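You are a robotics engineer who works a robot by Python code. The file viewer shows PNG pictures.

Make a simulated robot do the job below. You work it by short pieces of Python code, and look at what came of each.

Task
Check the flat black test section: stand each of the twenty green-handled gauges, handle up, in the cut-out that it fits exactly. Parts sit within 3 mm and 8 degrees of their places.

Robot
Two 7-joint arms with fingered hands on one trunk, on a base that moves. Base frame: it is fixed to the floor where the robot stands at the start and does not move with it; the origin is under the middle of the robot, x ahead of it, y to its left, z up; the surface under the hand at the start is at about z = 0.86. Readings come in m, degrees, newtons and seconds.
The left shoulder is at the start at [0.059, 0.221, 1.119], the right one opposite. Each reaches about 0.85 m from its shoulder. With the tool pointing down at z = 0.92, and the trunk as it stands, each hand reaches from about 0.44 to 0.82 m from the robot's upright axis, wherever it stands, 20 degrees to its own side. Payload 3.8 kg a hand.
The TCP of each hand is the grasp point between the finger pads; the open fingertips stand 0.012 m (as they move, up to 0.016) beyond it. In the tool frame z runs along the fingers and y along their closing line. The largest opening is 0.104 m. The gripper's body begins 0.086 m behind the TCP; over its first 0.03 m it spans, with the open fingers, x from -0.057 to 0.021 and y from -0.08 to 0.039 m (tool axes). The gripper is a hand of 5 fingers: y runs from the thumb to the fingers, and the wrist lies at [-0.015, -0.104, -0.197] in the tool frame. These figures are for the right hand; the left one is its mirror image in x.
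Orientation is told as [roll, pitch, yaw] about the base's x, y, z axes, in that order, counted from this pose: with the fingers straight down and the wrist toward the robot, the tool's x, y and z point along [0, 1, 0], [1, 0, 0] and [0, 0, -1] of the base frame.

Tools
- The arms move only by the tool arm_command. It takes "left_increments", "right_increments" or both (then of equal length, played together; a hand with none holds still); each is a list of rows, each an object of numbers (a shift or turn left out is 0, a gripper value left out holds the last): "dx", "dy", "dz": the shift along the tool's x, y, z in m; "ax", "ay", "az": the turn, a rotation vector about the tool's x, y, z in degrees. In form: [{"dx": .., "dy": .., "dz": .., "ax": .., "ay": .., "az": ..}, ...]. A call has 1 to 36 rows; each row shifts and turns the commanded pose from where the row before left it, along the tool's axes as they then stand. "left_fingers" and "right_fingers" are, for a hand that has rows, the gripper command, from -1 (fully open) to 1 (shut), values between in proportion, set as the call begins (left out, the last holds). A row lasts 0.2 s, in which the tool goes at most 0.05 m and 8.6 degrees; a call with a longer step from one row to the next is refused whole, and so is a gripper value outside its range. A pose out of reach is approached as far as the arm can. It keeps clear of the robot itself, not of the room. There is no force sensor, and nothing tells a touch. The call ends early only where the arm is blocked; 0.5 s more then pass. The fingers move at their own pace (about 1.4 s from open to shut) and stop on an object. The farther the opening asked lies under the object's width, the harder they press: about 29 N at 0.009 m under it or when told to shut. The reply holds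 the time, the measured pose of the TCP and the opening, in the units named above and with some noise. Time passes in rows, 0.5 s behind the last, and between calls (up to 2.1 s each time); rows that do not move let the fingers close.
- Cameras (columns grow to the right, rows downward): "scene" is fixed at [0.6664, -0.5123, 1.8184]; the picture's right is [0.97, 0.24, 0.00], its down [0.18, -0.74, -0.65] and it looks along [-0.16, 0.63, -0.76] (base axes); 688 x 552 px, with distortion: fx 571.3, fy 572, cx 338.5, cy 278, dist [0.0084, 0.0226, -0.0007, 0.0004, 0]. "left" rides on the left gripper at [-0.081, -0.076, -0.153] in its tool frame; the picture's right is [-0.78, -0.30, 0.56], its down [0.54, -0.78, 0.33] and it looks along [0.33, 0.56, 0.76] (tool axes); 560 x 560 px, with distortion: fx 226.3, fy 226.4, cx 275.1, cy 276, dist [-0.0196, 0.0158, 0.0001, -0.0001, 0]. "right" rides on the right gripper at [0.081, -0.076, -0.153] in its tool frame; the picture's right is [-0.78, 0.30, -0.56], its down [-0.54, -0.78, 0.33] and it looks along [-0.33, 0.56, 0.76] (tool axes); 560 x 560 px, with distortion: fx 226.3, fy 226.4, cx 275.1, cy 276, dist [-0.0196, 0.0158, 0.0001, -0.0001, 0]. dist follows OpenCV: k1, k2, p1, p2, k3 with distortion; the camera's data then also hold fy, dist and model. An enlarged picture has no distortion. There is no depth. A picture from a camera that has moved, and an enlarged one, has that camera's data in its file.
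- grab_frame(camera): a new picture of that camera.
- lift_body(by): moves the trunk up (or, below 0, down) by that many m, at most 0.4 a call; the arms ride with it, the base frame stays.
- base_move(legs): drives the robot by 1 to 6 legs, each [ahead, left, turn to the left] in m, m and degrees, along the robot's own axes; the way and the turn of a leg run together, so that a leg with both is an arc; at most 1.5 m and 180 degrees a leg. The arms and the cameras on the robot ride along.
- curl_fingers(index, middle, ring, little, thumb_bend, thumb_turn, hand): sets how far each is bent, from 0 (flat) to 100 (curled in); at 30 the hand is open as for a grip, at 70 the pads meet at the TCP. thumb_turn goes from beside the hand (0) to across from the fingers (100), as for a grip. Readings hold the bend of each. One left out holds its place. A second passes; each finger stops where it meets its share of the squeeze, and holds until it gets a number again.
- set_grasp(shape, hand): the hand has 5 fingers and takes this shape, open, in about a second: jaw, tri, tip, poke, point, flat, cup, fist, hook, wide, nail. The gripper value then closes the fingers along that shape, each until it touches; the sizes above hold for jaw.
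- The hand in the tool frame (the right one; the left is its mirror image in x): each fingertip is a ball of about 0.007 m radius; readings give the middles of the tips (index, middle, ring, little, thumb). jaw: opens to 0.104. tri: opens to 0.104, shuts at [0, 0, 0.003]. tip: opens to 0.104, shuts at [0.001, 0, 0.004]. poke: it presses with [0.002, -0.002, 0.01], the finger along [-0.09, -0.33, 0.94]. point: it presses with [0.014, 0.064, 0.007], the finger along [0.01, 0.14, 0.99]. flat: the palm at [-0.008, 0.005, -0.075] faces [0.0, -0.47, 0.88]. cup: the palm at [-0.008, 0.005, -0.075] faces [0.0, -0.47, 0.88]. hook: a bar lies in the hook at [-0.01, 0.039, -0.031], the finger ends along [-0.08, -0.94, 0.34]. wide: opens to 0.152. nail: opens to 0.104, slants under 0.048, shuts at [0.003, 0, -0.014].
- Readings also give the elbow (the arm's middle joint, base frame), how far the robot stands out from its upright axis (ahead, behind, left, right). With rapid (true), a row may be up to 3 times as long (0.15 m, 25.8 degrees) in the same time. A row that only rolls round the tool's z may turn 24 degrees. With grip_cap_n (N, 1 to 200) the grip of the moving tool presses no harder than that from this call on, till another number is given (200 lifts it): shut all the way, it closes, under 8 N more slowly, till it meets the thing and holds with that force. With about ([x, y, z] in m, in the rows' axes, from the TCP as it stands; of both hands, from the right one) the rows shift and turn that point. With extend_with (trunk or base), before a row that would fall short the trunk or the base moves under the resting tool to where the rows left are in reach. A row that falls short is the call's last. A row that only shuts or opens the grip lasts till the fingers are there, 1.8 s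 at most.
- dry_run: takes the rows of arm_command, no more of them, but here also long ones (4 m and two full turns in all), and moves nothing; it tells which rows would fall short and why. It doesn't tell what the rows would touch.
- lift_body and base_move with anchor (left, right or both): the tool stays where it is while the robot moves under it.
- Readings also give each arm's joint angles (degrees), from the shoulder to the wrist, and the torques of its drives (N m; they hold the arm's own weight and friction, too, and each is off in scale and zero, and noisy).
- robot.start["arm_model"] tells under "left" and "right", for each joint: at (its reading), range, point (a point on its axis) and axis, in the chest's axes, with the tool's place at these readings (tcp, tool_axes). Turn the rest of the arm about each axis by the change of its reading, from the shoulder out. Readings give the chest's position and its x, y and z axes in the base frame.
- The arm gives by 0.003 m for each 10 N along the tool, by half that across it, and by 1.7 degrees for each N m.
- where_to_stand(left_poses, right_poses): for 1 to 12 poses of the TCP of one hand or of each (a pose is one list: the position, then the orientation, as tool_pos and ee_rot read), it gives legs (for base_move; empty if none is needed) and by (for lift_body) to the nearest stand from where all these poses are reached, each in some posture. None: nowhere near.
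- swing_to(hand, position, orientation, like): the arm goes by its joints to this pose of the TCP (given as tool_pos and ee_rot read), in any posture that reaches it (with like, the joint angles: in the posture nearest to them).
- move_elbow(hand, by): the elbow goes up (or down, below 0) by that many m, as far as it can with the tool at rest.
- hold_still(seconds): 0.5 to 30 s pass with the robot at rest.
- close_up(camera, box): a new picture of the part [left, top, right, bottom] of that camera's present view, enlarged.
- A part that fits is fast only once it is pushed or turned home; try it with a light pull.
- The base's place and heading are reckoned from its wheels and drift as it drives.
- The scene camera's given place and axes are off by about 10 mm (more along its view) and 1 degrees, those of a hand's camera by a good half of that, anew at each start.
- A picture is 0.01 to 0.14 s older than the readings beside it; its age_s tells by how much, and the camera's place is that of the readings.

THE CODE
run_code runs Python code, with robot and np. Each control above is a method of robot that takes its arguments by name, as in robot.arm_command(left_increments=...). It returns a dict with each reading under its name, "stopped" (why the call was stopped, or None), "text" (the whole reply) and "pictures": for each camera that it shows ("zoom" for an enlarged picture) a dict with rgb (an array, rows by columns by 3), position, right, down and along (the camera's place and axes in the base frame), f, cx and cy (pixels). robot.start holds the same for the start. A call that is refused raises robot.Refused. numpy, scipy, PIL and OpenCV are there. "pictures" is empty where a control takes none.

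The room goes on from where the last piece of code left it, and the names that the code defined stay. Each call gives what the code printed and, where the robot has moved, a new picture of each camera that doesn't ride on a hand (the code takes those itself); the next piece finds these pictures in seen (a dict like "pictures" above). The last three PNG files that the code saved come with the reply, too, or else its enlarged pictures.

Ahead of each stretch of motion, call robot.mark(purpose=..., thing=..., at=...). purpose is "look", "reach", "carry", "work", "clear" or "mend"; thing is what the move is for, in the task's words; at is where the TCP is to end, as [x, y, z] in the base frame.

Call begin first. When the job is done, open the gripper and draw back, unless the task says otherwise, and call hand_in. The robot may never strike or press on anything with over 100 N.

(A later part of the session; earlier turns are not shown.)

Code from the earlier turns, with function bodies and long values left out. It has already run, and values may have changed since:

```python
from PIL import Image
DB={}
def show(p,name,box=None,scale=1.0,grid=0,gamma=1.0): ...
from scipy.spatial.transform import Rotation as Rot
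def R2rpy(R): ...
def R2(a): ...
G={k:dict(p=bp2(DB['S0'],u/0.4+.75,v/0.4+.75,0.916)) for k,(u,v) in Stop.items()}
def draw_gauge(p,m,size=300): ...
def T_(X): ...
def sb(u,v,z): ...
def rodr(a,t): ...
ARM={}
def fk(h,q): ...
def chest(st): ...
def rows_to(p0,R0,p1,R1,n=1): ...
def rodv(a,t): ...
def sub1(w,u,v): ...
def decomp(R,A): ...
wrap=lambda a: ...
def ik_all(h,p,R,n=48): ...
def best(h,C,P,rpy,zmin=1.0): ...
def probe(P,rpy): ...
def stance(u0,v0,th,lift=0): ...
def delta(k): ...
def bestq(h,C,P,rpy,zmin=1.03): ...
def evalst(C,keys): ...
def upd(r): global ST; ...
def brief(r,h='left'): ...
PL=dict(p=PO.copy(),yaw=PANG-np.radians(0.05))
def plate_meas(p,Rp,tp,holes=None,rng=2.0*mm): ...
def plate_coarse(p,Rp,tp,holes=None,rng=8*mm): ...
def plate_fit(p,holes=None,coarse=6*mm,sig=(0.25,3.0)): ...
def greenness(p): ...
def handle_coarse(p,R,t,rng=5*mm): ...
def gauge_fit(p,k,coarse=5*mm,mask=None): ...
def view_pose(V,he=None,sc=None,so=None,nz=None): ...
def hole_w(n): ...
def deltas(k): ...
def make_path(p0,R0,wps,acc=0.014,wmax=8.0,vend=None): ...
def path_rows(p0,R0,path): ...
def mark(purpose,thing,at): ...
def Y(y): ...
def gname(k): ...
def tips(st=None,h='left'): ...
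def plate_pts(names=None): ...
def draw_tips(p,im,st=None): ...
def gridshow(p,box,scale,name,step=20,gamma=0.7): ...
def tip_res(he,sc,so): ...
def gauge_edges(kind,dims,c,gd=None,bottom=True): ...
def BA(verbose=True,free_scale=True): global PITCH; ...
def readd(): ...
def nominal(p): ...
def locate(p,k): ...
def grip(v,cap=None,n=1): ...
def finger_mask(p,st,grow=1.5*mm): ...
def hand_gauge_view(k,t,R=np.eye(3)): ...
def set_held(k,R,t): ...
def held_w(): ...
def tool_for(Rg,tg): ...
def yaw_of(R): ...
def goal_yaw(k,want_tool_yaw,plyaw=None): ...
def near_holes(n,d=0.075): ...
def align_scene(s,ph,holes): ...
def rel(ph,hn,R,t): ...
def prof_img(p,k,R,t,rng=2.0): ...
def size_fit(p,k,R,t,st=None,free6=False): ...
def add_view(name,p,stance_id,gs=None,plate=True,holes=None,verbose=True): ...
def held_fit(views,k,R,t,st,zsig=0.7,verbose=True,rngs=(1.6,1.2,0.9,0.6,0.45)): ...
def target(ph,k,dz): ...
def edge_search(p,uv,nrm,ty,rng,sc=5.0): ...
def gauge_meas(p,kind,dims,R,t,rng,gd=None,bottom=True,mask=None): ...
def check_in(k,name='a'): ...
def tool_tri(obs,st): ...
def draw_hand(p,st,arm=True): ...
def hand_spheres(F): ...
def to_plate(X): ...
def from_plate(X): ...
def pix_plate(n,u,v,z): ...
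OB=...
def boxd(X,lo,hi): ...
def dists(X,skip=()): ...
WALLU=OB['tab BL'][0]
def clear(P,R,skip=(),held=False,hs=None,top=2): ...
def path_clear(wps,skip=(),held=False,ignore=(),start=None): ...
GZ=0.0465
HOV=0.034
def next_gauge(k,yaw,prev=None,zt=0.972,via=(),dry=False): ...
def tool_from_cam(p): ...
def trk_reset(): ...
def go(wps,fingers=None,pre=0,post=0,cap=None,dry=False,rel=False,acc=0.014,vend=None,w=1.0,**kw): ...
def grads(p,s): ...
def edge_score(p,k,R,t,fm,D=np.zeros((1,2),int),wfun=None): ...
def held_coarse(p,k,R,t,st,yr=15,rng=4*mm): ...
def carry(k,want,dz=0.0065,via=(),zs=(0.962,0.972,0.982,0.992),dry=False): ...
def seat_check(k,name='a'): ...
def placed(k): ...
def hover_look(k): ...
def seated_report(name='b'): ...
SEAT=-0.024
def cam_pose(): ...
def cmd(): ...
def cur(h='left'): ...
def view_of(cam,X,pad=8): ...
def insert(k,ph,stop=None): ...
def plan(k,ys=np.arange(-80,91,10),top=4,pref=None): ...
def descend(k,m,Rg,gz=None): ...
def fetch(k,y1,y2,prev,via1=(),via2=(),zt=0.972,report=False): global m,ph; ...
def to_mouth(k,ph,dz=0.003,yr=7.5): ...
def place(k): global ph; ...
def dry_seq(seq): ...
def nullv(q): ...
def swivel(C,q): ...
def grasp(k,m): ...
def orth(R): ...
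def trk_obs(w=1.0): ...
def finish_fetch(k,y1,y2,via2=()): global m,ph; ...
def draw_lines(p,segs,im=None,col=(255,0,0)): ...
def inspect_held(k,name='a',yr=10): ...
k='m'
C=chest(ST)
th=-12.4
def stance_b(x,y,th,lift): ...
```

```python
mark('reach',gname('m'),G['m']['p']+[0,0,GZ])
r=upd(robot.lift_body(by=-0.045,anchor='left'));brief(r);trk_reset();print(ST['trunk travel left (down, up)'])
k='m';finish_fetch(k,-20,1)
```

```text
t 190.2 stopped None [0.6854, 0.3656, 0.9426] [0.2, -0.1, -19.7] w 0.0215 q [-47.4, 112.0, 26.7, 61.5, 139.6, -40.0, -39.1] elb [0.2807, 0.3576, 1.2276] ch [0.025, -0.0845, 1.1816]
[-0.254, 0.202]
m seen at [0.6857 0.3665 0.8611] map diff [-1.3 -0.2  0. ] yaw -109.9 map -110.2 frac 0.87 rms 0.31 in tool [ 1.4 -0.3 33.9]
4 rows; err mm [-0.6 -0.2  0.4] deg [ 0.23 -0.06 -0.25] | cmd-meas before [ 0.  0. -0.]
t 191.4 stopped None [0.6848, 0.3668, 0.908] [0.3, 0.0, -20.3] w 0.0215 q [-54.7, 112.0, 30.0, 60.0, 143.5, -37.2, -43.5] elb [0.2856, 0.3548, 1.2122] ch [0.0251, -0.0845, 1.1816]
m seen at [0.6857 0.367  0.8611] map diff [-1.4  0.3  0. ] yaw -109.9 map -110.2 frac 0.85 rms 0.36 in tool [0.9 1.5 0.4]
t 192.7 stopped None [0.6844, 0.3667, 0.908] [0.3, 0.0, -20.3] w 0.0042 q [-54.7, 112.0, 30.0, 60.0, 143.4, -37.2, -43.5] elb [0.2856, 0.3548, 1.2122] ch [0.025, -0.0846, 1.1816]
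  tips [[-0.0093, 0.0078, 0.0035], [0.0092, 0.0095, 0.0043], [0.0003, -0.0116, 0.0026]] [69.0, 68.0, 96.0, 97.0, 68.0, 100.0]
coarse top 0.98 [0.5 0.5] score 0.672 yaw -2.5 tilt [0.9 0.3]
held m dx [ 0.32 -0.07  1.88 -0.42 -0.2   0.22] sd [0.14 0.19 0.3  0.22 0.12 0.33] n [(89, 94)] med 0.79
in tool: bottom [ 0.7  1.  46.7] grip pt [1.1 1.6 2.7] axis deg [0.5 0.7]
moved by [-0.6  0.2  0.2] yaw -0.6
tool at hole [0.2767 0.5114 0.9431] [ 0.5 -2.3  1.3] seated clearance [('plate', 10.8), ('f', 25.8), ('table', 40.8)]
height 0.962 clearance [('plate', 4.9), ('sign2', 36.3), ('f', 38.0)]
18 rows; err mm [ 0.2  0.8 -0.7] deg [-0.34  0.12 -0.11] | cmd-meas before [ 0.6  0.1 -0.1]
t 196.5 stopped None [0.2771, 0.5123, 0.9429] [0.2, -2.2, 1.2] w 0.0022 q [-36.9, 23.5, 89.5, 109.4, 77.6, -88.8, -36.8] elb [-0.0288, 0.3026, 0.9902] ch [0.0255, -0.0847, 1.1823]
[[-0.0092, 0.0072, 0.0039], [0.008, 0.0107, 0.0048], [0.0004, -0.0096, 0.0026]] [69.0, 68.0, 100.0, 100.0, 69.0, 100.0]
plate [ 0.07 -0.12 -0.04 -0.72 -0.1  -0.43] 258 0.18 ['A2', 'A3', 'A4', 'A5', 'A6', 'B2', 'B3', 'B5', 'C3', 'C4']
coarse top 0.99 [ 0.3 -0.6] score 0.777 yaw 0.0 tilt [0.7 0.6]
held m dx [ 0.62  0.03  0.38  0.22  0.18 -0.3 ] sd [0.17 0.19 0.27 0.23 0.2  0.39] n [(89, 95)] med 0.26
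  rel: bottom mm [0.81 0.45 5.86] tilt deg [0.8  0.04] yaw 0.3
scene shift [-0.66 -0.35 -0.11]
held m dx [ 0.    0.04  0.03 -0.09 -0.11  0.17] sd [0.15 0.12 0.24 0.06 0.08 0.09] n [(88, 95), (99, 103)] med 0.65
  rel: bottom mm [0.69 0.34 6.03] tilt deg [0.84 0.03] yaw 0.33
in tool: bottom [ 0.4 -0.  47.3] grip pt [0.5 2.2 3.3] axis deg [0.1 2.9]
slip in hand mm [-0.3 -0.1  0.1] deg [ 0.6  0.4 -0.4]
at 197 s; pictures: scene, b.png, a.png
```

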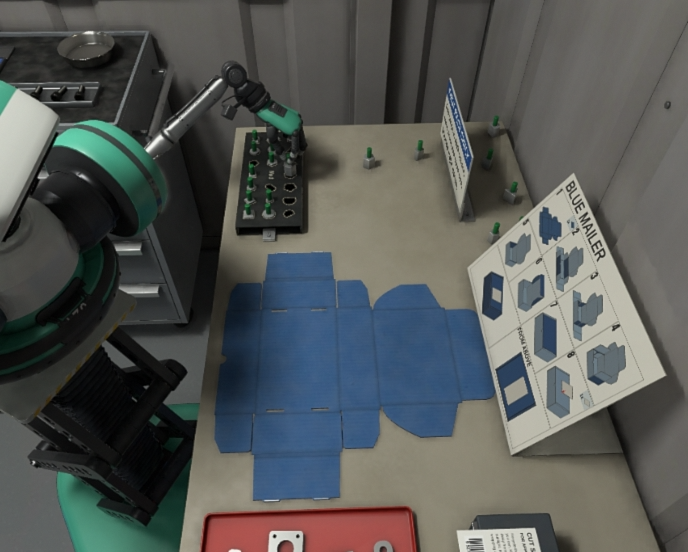

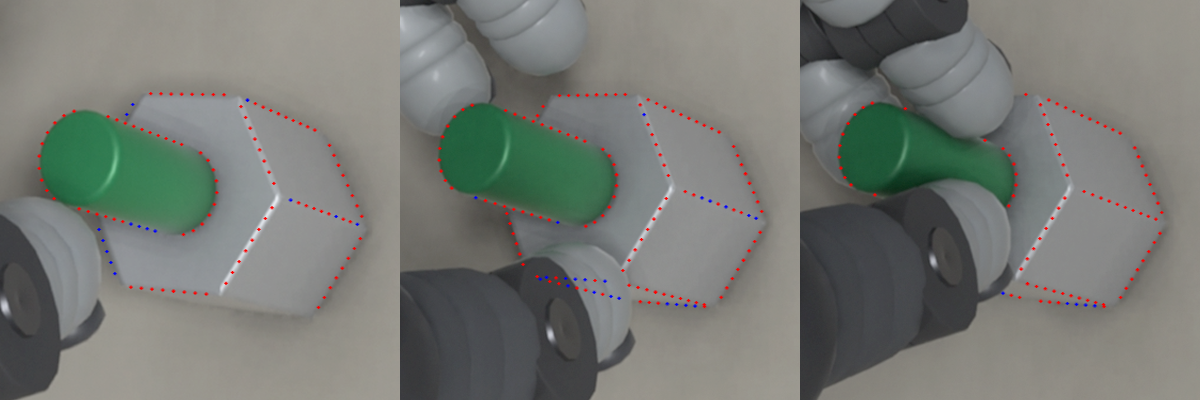

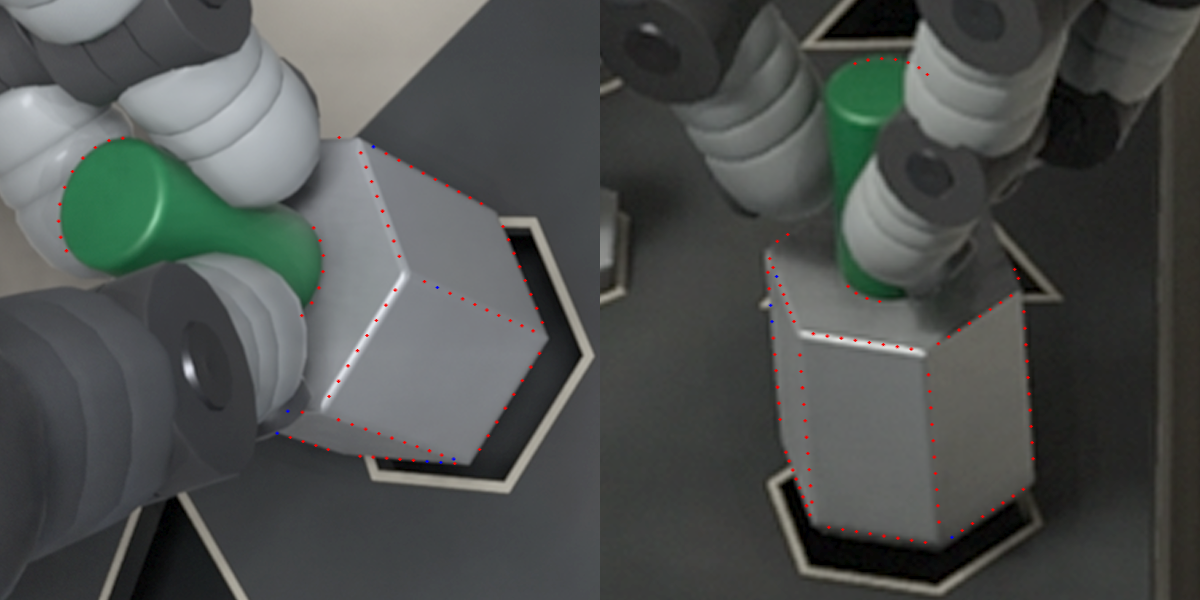

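```python
z=place(k)
print(z)
```

```text
2 rows; err mm [ 1.2 -0.1 -0.1] deg [ 0.16  0.19 -0.11] | cmd-meas before [ 0.  -0.1  0.2]
t 197.2 stopped None [0.2778, 0.5116, 0.9396] [0.3, -2.6, 0.7] w 0.0031 q [-36.7, 23.0, 89.2, 109.2, 77.9, -88.4, -38.0] elb [-0.0272, 0.2989, 0.9904] ch [0.0254, -0.0847, 1.1823]
[[-0.0102, 0.0078, 0.0036], [0.0084, 0.0095, 0.0037], [0.0004, -0.0096, 0.0026]] [69.0, 69.0, 100.0, 100.0, 69.0, 100.0]
plate [ 0.06 -0.17  0.07 -0.07 -0.55  0.01] 257 0.18 ['A2', 'A3', 'A4', 'A5', 'A6', 'B2', 'B3', 'B5', 'C3', 'C4']
coarse top 0.98 [0.4 0.1] score 0.796 yaw 2.5 tilt [-0.  -0.5]
held m dx [ 0.08 -0.41 -0.29 -0.26  0.17  0.02] sd [0.17 0.19 0.27 0.24 0.21 0.4 ] n [(91, 98)] med 0.39
  rel: bottom mm [1.07 1.01 2.41] tilt deg [-0.25 -0.55] yaw 2.0
scene shift [-0.24 -0.18 -0.11]
held m dx [ 0.08  0.03 -0.13 -0.06 -0.12  0.15] sd [0.15 0.12 0.23 0.06 0.09 0.09] n [(91, 98), (86, 97)] med 0.48
  rel: bottom mm [0.99 0.95 2.56] tilt deg [-0.23 -0.63] yaw 1.87
in tool: bottom [ 1.   0.5 47.1] grip pt [0.7 2.3 3.1] axis deg [-0.4  2.3]
slip in hand mm [ 0.6  0.5 -0.1] deg [-0.6  0.6 -2.1]
8 rows; err mm [-0.5  0.8  0.2] deg [-0.15 -0.05  0.09] | cmd-meas before [-0.8  0.1  0.3]
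t 199.3 stopped None [0.2753, 0.5131, 0.9119] [-0.6, -2.3, -1.0] w 0.0029 q [-35.8, 21.7, 86.6, 106.9, 77.6, -87.1, -42.0] elb [-0.0281, 0.291, 0.9834] ch [0.0254, -0.0848, 1.1823]
[[-0.0102, 0.0078, 0.0036], [0.0084, 0.0095, 0.0037], [0.0004, -0.0096, 0.0026]] [69.0, 69.0, 100.0, 100.0, 69.0, 100.0]
depth by handle top: -24.0 mm (seat -24.0) score 0.98 | by arm -23.9 plate seen
-0.023999999999999994
at 199 s; pictures: scene, b.png, a.png
```

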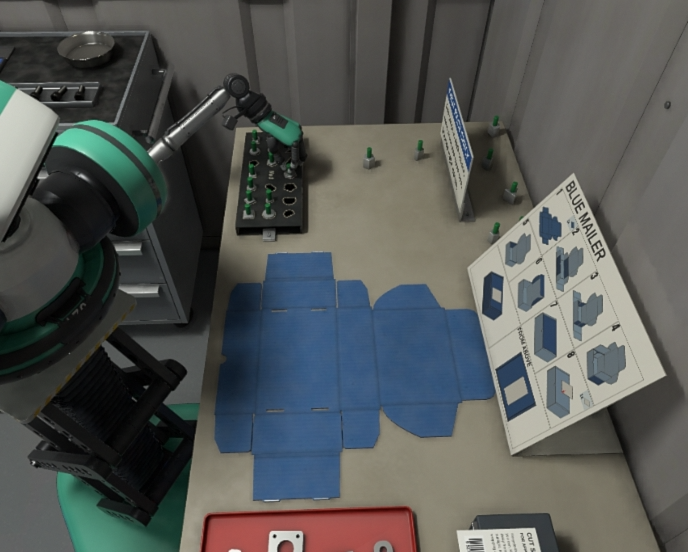

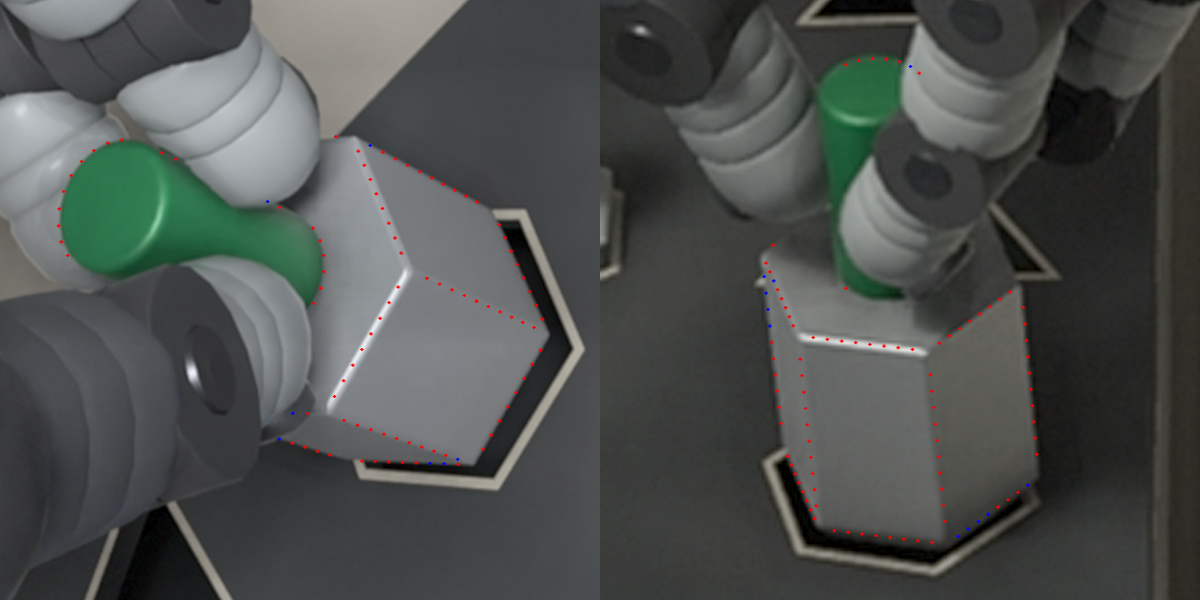

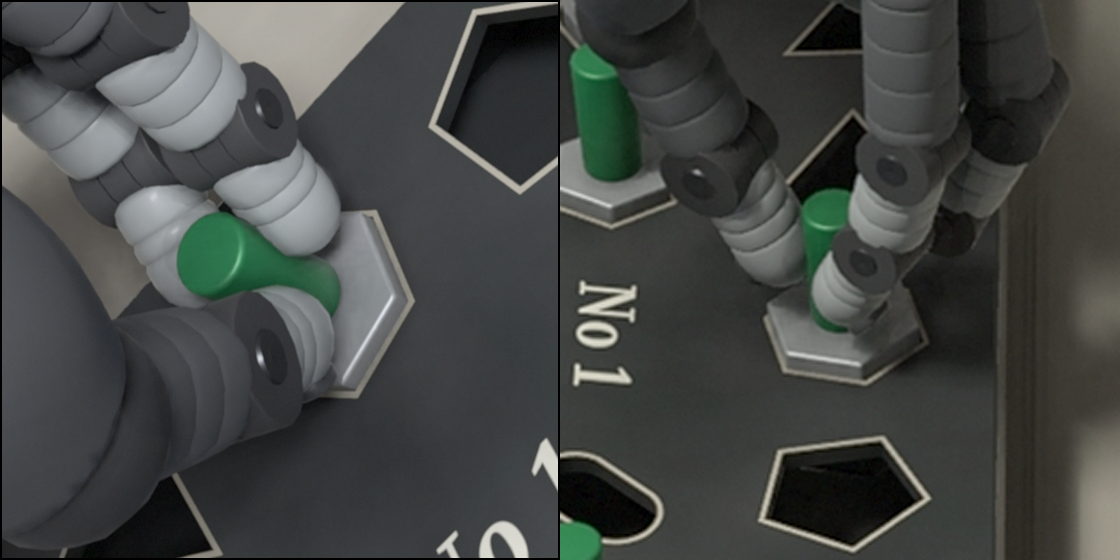

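```python
placed('m');k='c';o=plan(k,top=3);print(o)
next_gauge(k,o[0][0],'m',dry=True)
```

```text
c A5 score 74 (-10, 0, 40, 26, ('table', 36.1), ('m', 25.0)) every row is in reach
c A5 score 72 (-20, -10, 32, 24, ('table', 36.1), ('m', 21.9)) every row is in reach
c A5 score 70 (0, 10, 39, 21, ('table', 36.1), ('m', 24.5)) every row is in reach
[(-10, 0), (-20, -10), (0, 10)]
clearance [('plate', 10.0), ('c', 19.2), ('f', 23.2)] at grasp [('table', 36.1), ('e', 83.4)]
11 rows; DRY: every row is in reach
at 199 s; pictures: scene
```

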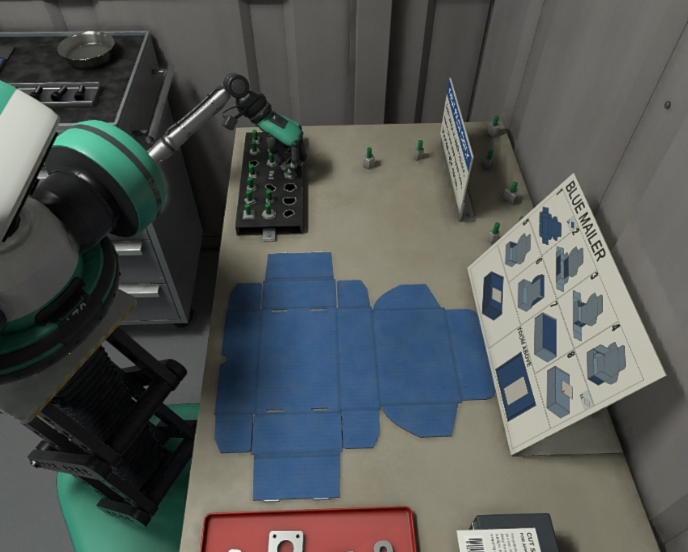

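```python
k='c';r=next_gauge(k,-10,'m')
pf=robot.grab_frame(camera='left')['pictures']['left'];show(pf['rgb'],'a')
```

```text
clearance [('plate', 10.0), ('c', 19.2), ('f', 23.2)] at grasp [('table', 36.1), ('e', 83.4)]
t 201.0 stopped None [0.2752, 0.5119, 0.9112] [-0.6, -2.3, -1.0] w 0.023 q [-35.8, 21.6, 86.6, 106.8, 77.7, -87.1, -42.1] elb [-0.0281, 0.291, 0.9834] ch [0.0253, -0.0849, 1.1823]
  tips [[-0.0089, 0.0184, 0.0043], [0.0089, 0.0188, 0.0042], [-0.0004, -0.021, 0.0027]] [60.0, 61.0, 96.0, 96.0, 61.0, 100.0]
11 rows; err mm [ 0.5  1.5 -0.7] deg [-0.13  0.04 -0.01] | cmd-meas before [0.2 0.2 0.3]
t 203.6 stopped None [0.4529, 0.6279, 0.9417] [-0.1, 0.0, -10.0] w 0.023 q [-25.8, 70.6, 61.1, 47.4, 90.3, -77.6, -58.2] elb [0.1492, 0.4072, 1.1076] ch [0.0253, -0.0848, 1.1822]
at 204 s; pictures: scene, a.png
```

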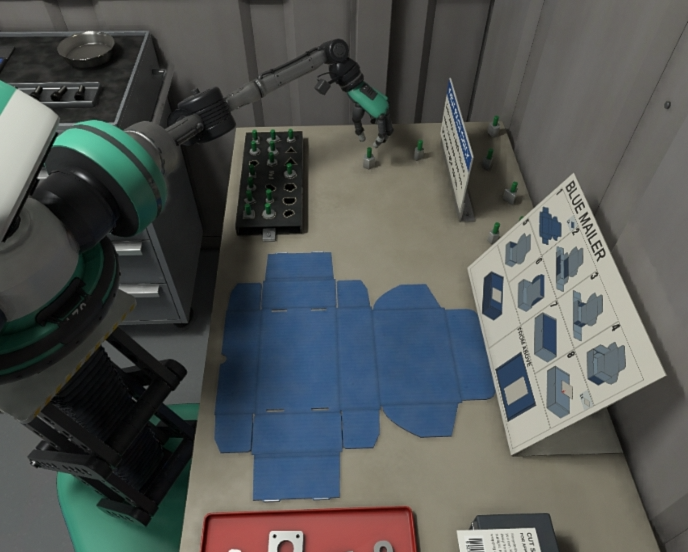

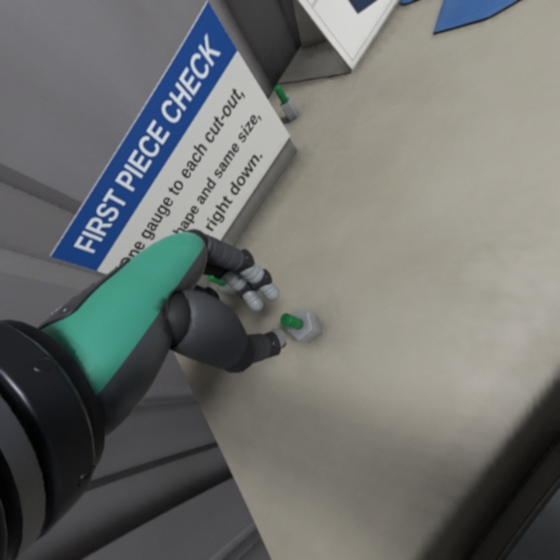

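```python
DB['Lc']=pf
pn=view_of('left',[G['n']['p'],G['n']['p']+[0,0,0.055]]);mn=locate(pn,'n');DB['Ln']=pn;show(draw_gauge(mn['view'],mn,500),'c')
finish_fetch('c',-10,0)
```

```text
n seen at [0.7835 0.4321 0.8611] map diff [ 0.4 -1.8  0. ] yaw -140.2 map -138.7 frac 0.92 rms 0.40 in tool [-134.5  360.2   33.5]
c seen at [0.4528 0.6245 0.8611] map diff [-0.  -1.2  0. ] yaw -111.4 map -110.6 frac 0.98 rms 0.35 in tool [-2.5  1.1 33.3]
4 rows; err mm [ 0.6  0.4 -0. ] deg [-0.09 -0.06 -0.04] | cmd-meas before [-0.3 -1.2  0.4]
t 204.8 stopped None [0.4528, 0.6256, 0.9086] [-0.1, -0.1, -10.0] w 0.023 q [-23.4, 68.5, 56.2, 47.2, 91.2, -74.4, -59.9] elb [0.15, 0.4035, 1.095] ch [0.0255, -0.0848, 1.1822]
c seen at [0.4518 0.6245 0.8611] map diff [-1.  -1.2  0. ] yaw -111.6 map -110.6 frac 0.92 rms 0.50 in tool [-0.  -0.2  0.1]
t 206.1 stopped None [0.4528, 0.6256, 0.9088] [-0.1, -0.1, -10.0] w 0.002 q [-23.4, 68.4, 56.2, 47.2, 91.1, -74.4, -59.8] elb [0.15, 0.4035, 1.095] ch [0.0255, -0.0848, 1.1822]
  tips [[-0.0093, 0.0072, 0.0053], [0.0087, 0.0083, 0.004], [-0.0003, -0.0116, 0.0032]] [68.0, 69.0, 96.0, 97.0, 68.0, 100.0]
coarse top 0.97 [0.9 0.5] score 0.687 yaw 0.0 tilt [0.3 0.1]
held c dx [ 0.08 -0.38 -0.58 -0.42 -0.29  0.13] sd [0.16 0.19 0.28 0.21 0.14 0.32] n [(83, 86)] med 0.79
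in tool: bottom [ 0.3  0.2 46.6] grip pt [0.2 0.2 2.6] axis deg [-0.1 -0. ]
moved by [0.5 0.2 0.1] yaw -0.6
tool at hole [0.2905 0.4681 0.9431] [-0.1 -2.3  1.1] seated clearance [('plate', 10.8), ('m', 25.5), ('t', 40.1)]
height 0.962 clearance [('plate', 4.9), ('m', 16.6), ('t', 42.6)]
12 rows; err mm [-1.   1.4  0.2] deg [ 0.12  0.13 -0.14] | cmd-meas before [-0.3 -0.3 -0.1]
t 208.7 stopped None [0.2884, 0.4693, 0.9438] [0.0, -2.2, 0.9] w 0.0019 q [-39.4, 19.9, 86.5, 118.6, 78.0, -85.9, -30.7] elb [-0.0427, 0.2865, 0.9916] ch [0.0255, -0.0846, 1.1826]
[[-0.0093, 0.0064, 0.0046], [0.0087, 0.0083, 0.004], [-0.0003, -0.0116, 0.0032]] [69.0, 69.0, 100.0, 100.0, 68.0, 100.0]
plate [ 0.   -0.15  0.01 -0.33 -0.37 -0.27] 209 0.21 ['A3', 'A4', 'A5', 'A6', 'A7', 'B3', 'B5', 'B6']
coarse top 0.99 [1.  0.6] score 0.788 yaw 5.0 tilt [1.2 0.4]
held c dx [ 0.33 -0.42  0.01 -0.07  0.15 -0.06] sd [0.18 0.18 0.36 0.22 0.21 0.38] n [(78, 80)] med 0.56
  rel: bottom mm [-0.56  2.4   6.75] tilt deg [0.91 0.04] yaw 4.86
scene shift [-0.38 -0.28 -0.15]
held c dx [-0.1  -0.18 -0.97 -0.31 -0.23  0.52] sd [0.14 0.13 0.29 0.06 0.07 0.08] n [(78, 81), (85, 85)] med 0.8
  rel: bottom mm [-0.73  2.1   7.27] tilt deg [0.73 0.12] yaw 3.9
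in tool: bottom [ 0.6 -1.  46.6] grip pt [0.7 1.2 2.7] axis deg [0.1 2.8]
slip in hand mm [ 0.3  0.1 -0.5] deg [ 0.5 -0.1 -4.1]
at 209 s; pictures: scene, c.png, b.png, a.png
```

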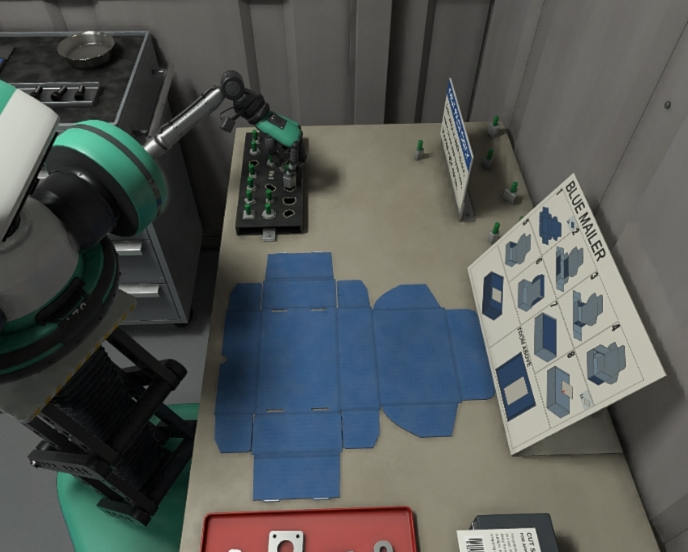

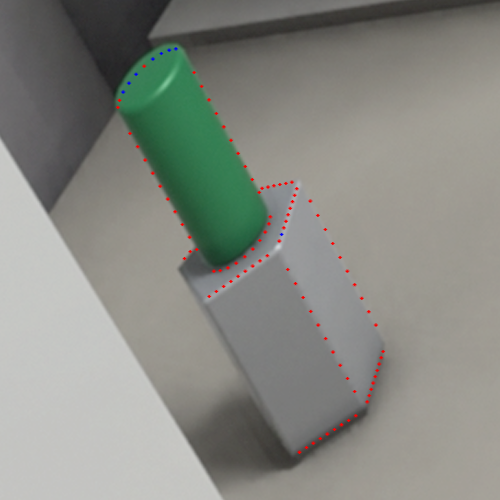

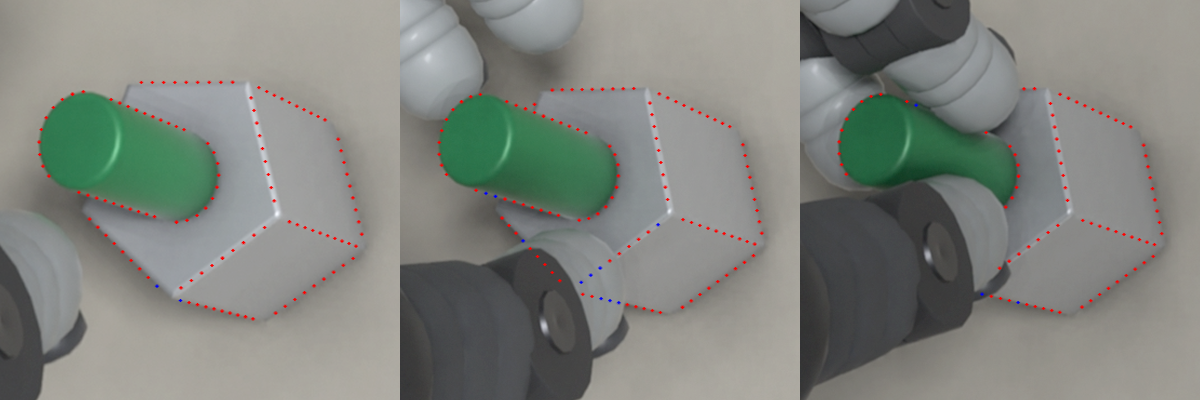

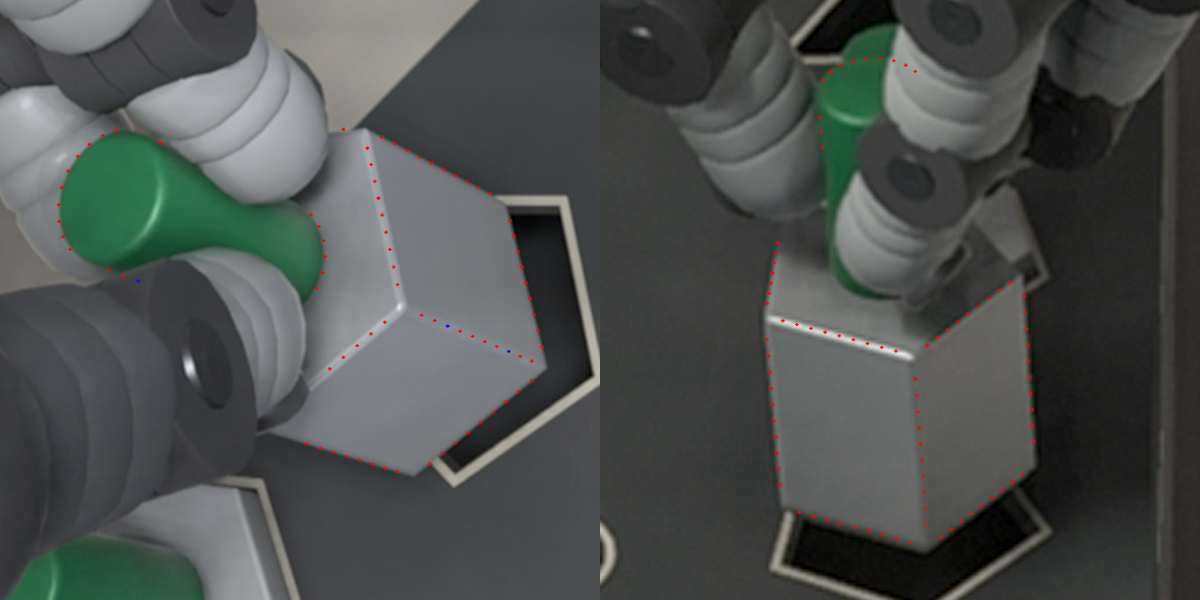

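```python
G['n']['yaw']=np.radians(-139.5)
z=place(k)
print(z)
```

```text
3 rows; err mm [ 1.2 -0.7 -0.1] deg [ 0.04 -0.13  0.3 ] | cmd-meas before [ 0.8 -1.  -0.1]
t 209.8 stopped None [0.2914, 0.4664, 0.9387] [0.2, -2.9, -2.6] w 0.0019 q [-39.0, 19.7, 85.9, 117.7, 79.7, -85.9, -34.7] elb [-0.0425, 0.2863, 0.9895] ch [0.0254, -0.0848, 1.1827]
[[-0.0093, 0.0064, 0.0046], [0.0087, 0.0083, 0.004], [-0.0003, -0.0116, 0.0032]] [69.0, 69.0, 100.0, 100.0, 68.0, 100.0]
plate [-0.03 -0.13 -0.05 -0.12  0.24  0.48] 209 0.23 ['A3', 'A4', 'A5', 'A6', 'A7', 'B3', 'B5', 'B6']
coarse top 0.98 [ 0.  -0.2] score 0.823 yaw 0.0 tilt [0.4 0.2]
held c dx [ 0.32 -0.28  0.32  0.43  0.49 -0.52] sd [0.16 0.18 0.26 0.22 0.18 0.36] n [(80, 81)] med 0.46
  rel: bottom mm [ 1.27 -0.88  1.62] tilt deg [ 0.26 -0.19] yaw 0.68
scene shift [-0.21  0.31  0.42]
held c dx [ 0.12 -0.13 -0.17 -0.38 -0.34  0.63] sd [0.14 0.13 0.25 0.07 0.07 0.08] n [(80, 81), (74, 82)] med 0.68
  rel: bottom mm [ 0.99 -1.12  2.25] tilt deg [ 0.13 -0.31] yaw 0.5
in tool: bottom [ 0.7 -1.1 46.5] grip pt [0.6 1.2 2.6] axis deg [-0.1  2.9]
slip in hand mm [ 0.1 -0.1 -0.1] deg [ 0.1  0.2 -0.1]
8 rows; err mm [ 0.3 -0.4  0.8] deg [-0.06 -0.06 -0.21] | cmd-meas before [-0.3 -0.3 -0. ]
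t 211.7 stopped None [0.2905, 0.4676, 0.9136] [-0.1, -3.0, -3.3] w 0.0017 q [-38.2, 17.8, 83.1, 116.0, 78.6, -83.8, -38.3] elb [-0.0431, 0.2781, 0.9826] ch [0.0253, -0.0847, 1.1827]
[[-0.0087, 0.0063, 0.0032], [0.0087, 0.0083, 0.004], [-0.0003, -0.0116, 0.0032]] [69.0, 70.0, 100.0, 100.0, 68.0, 100.0]
depth by handle top: -24.0 mm (seat -24.0) score 0.98 | by arm -23.2 plate seen
-0.023999999999999994
at 212 s; pictures: scene, b.png, a.png
```

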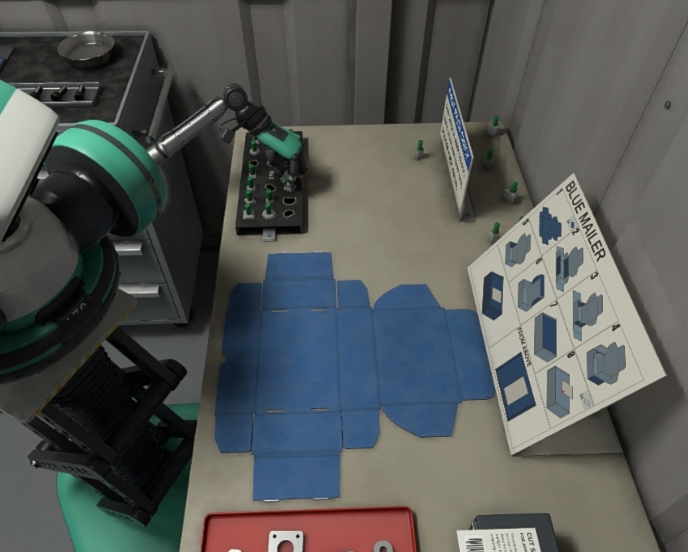

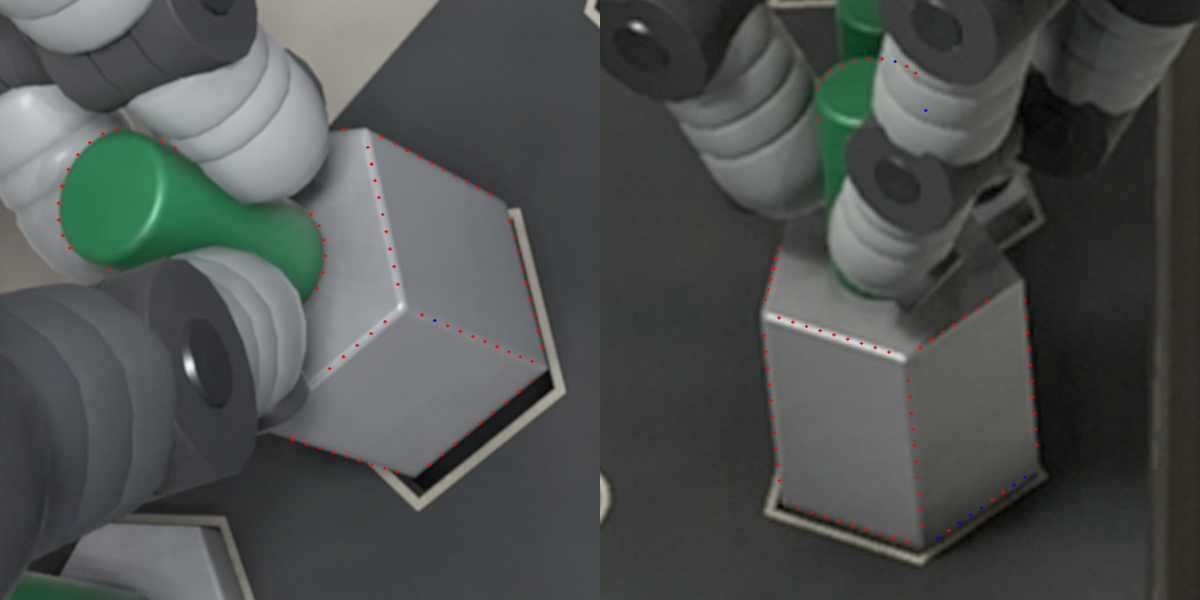

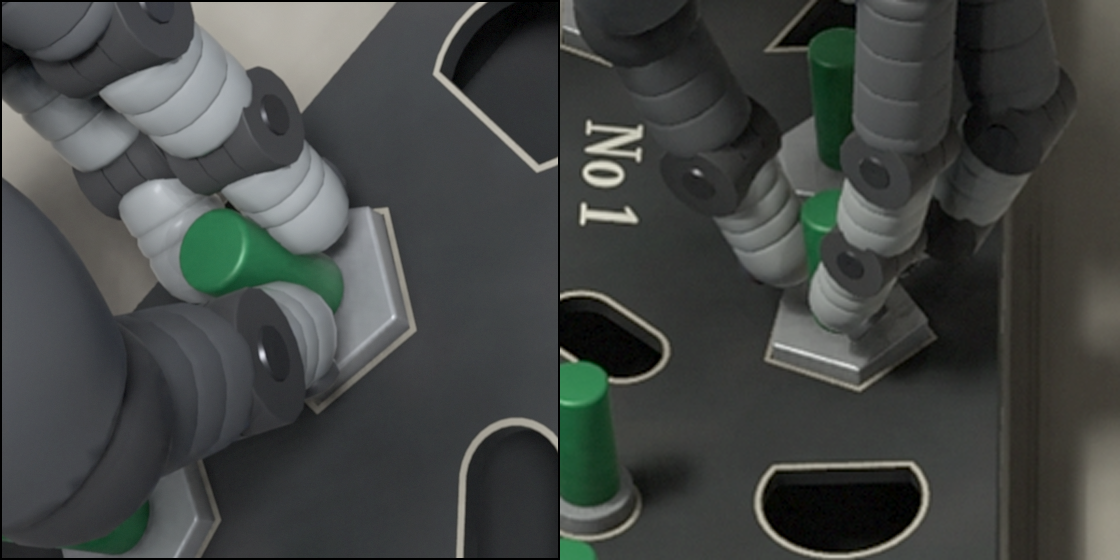

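```python
placed('c')
print(OB,WALLU)
for kk in 'enropq':
    P=G[kk]['p']+[0,0,GZ]
    r=robot.where_to_stand(left_poses=[list(map(float,P))+[0,0,25]]);print(kk,P.round(3),r['text'][:300])
print(list(DB.keys()))
show(DB['U1']['rgb'],'a')
```

```text
{'s2bl': array([ 0.4371, -0.2979, -0.0246]), 's2br': array([ 0.4368, -0.7176, -0.0261]), 's2tl': array([ 0.5868, -0.2969,  0.235 ]), 's1t': array([ 0.4421, -0.1498,  0.1604]), 's1 top far': array([0.4419, 0.151 , 0.1594]), 's1 near f': array([ 0.4453, -0.1476, -0.0301]), 's1 near b': array([ 0.483 , -0.1476, -0.0301]), 'tab FL': array([-0.1089,  0.2384, -0.0301]), 'tab BL': array([ 0.6311,  0.2368, -0.0301]), 'tab F': array([-0.1045, -0.8315, -0.0301]), 'tab B': array([ 0.6309, -0.8693, -0.0301])} 0.6311375207737061
e [0.573 0.686 0.908] legs: [[0.0, 0.15, 0.0]]
by: -0.1
n [0.783 0.434 0.908] legs: [[0.075, 0.075, 0.0]]
by: -0.1
r [0.836 0.467 0.908] legs: [[0.075, 0.15, 0.0], [0.0, 0.0, -15.0]]
by: -0.1
o [0.813 0.582 0.908] legs: [[0.075, 0.15, 0.0], [0.0, 0.0, -15.0]]
by: -0.1
p [0.748 0.693 0.908] legs: [[0.075, 0.225, 0.0], [0.0, 0.0, 15.0]]
by: -0.1
q [0.751 0.835 0.908] legs: None
by: None
['s0', 'l0', 'r0', 'l0plate', 'l0g', 's0a', 's0b', 's0c', 's0d', 's0e', 's0f', 's0g', 'L0', 'S0', 'R0', 'a', 'b', 'c', 'S1', 'S2', 'L1', 'L2', 'S3', 'L3', 'S4', 'L5', 'S5', 'L6', 'U1', 'Lsign', 'Lc', 'Ln']
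at 212 s; pictures: scene
```

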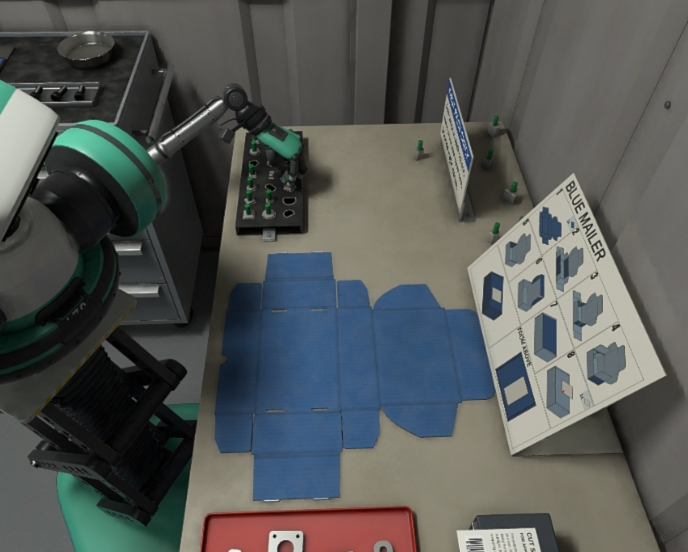

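```python
def wts(poses,h='left'):
    r=robot.where_to_stand(**{h+'_poses':[list(map(float,p)) for p in poses]});return r.get('legs'),r.get('by')
def stand_of(legs):
    x,y,th=ST['robot x, y, heading']
    for a,l,t in legs:
        c,s=np.cos(np.radians(th)),np.sin(np.radians(th));x+=a*c-l*s;y+=a*s+l*c;th+=t
    return np.round(T_([x,y,0])[:2],3).tolist(),round(th-np.degrees(PL['yaw']),1)
for kk in 'enrop':
    l,b=wts([list(G[kk]['p']+[0,0,GZ])+[0,0,25]]);print(kk,l,b,stand_of(l))
P=G['q']['p']+[0,0,GZ]
for yaw in (10,30,50):
    for pit in (0,-5,-10,-15,-20,-30):
        l,b=wts([list(P)+[0,pit,yaw]]);print('q',yaw,pit,l,b,stand_of(l) if l is not None else '')
Image.fromarray(DB['U1']['rgb']).resize((1000,1000)).save('u1.png')
```

```text
e [[0.0, 0.15, 0.0]] -0.1 ([0.072, 0.04], np.float64(-28.4))
n [[0.075, 0.075, 0.0]] -0.1 ([0.101, -0.062], np.float64(-28.4))
r [[0.075, 0.15, 0.0], [0.0, 0.0, -15.0]] -0.1 ([0.138, 0.004], np.float64(-43.4))
o [[0.075, 0.15, 0.0], [0.0, 0.0, -15.0]] -0.1 ([0.138, 0.004], np.float64(-43.4))
p [[0.075, 0.225, 0.0], [0.0, 0.0, 15.0]] -0.1 ([0.174, 0.069], np.float64(-13.4))
q 10 0 None None 
q 10 -5 None None 
q 10 -10 None None 
q 10 -15 None None 
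q 10 -20 [[-0.075, 0.3, 0.0], [0.0, 0.0, -15.0]] -0.1 ([0.079, 0.207], np.float64(-43.4))
q 10 -30 [[-0.075, 0.3, 0.0]] -0.1 ([0.079, 0.207], np.float64(-28.4))
q 30 0 None None 
q 30 -5 None None 
q 30 -10 [[-0.075, 0.3, 0.0], [0.0, 0.0, -15.0]] -0.1 ([0.079, 0.207], np.float64(-43.4))
q 30 -15 [[-0.075, 0.3, 0.0], [0.0, 0.0, -15.0]] -0.1 ([0.079, 0.207], np.float64(-43.4))
q 30 -20 [[-0.075, 0.3, 0.0], [0.0, 0.0, -15.0]] -0.1 ([0.079, 0.207], np.float64(-43.4))
q 30 -30 [[-0.075, 0.3, 0.0], [0.0, 0.0, -15.0]] -0.1 ([0.079, 0.207], np.float64(-43.4))
q 50 0 None None 
q 50 -5 None None 
q 50 -10 [[0.075, 0.225, 0.0], [0.0, 0.0, 15.0]] -0.1 ([0.174, 0.069], np.float64(-13.4))
q 50 -15 [[0.075, 0.225, 0.0], [0.0, 0.0, 15.0]] -0.1 ([0.174, 0.069], np.float64(-13.4))
q 50 -20 [[0.075, 0.225, 0.0], [0.0, 0.0, 15.0]] -0.1 ([0.174, 0.069], np.float64(-13.4))
q 50 -30 [[0.075, 0.225, 0.0], [0.0, 0.0, 15.0]] -0.1 ([0.174, 0.069], np.float64(-13.4))
at 212 s; pictures: scene, u1.png
```

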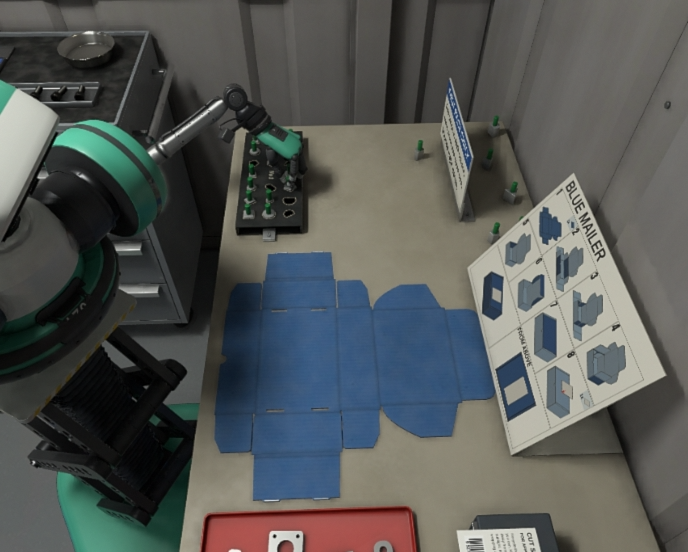

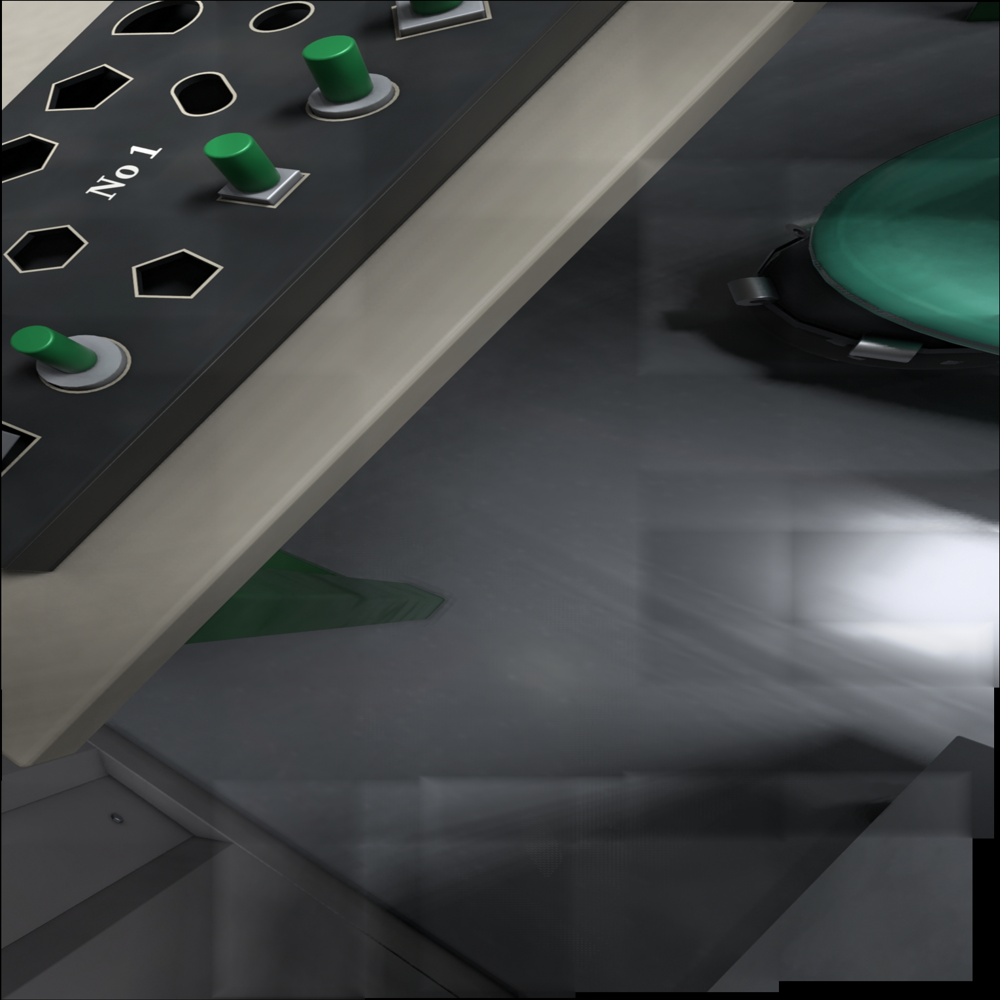

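```python
pr=robot.grab_frame(camera='right')['pictures']['right'];Image.fromarray(pr['rgb']).resize((1000,1000)).save('r1.png');print(T_(pr['position']),T_(pr['along']))
z1=robot.close_up(camera='scene',box=[0,240,260,550])['pictures']['zoom'];print(z1['rgb'].shape);show(z1,'z1',scale=1.6,gamma=0.6)
print(wts([[0.3,-1.9,0.92,0,0,0]]),wts([[-1.5,0.0,0.92,0,0,180]]))
```

```text
[ 0.1512 -0.6119  1.3848] [ 0.162  -0.6176 -0.7696]
(548, 688, 3)
([[0.225, -1.2, 0.0], [0.0, 0.0, -90.0]], 0.0) ([[-0.975, -0.3, 0.0]], 0.0)
at 212 s; pictures: scene, r1.png, z1.png
```

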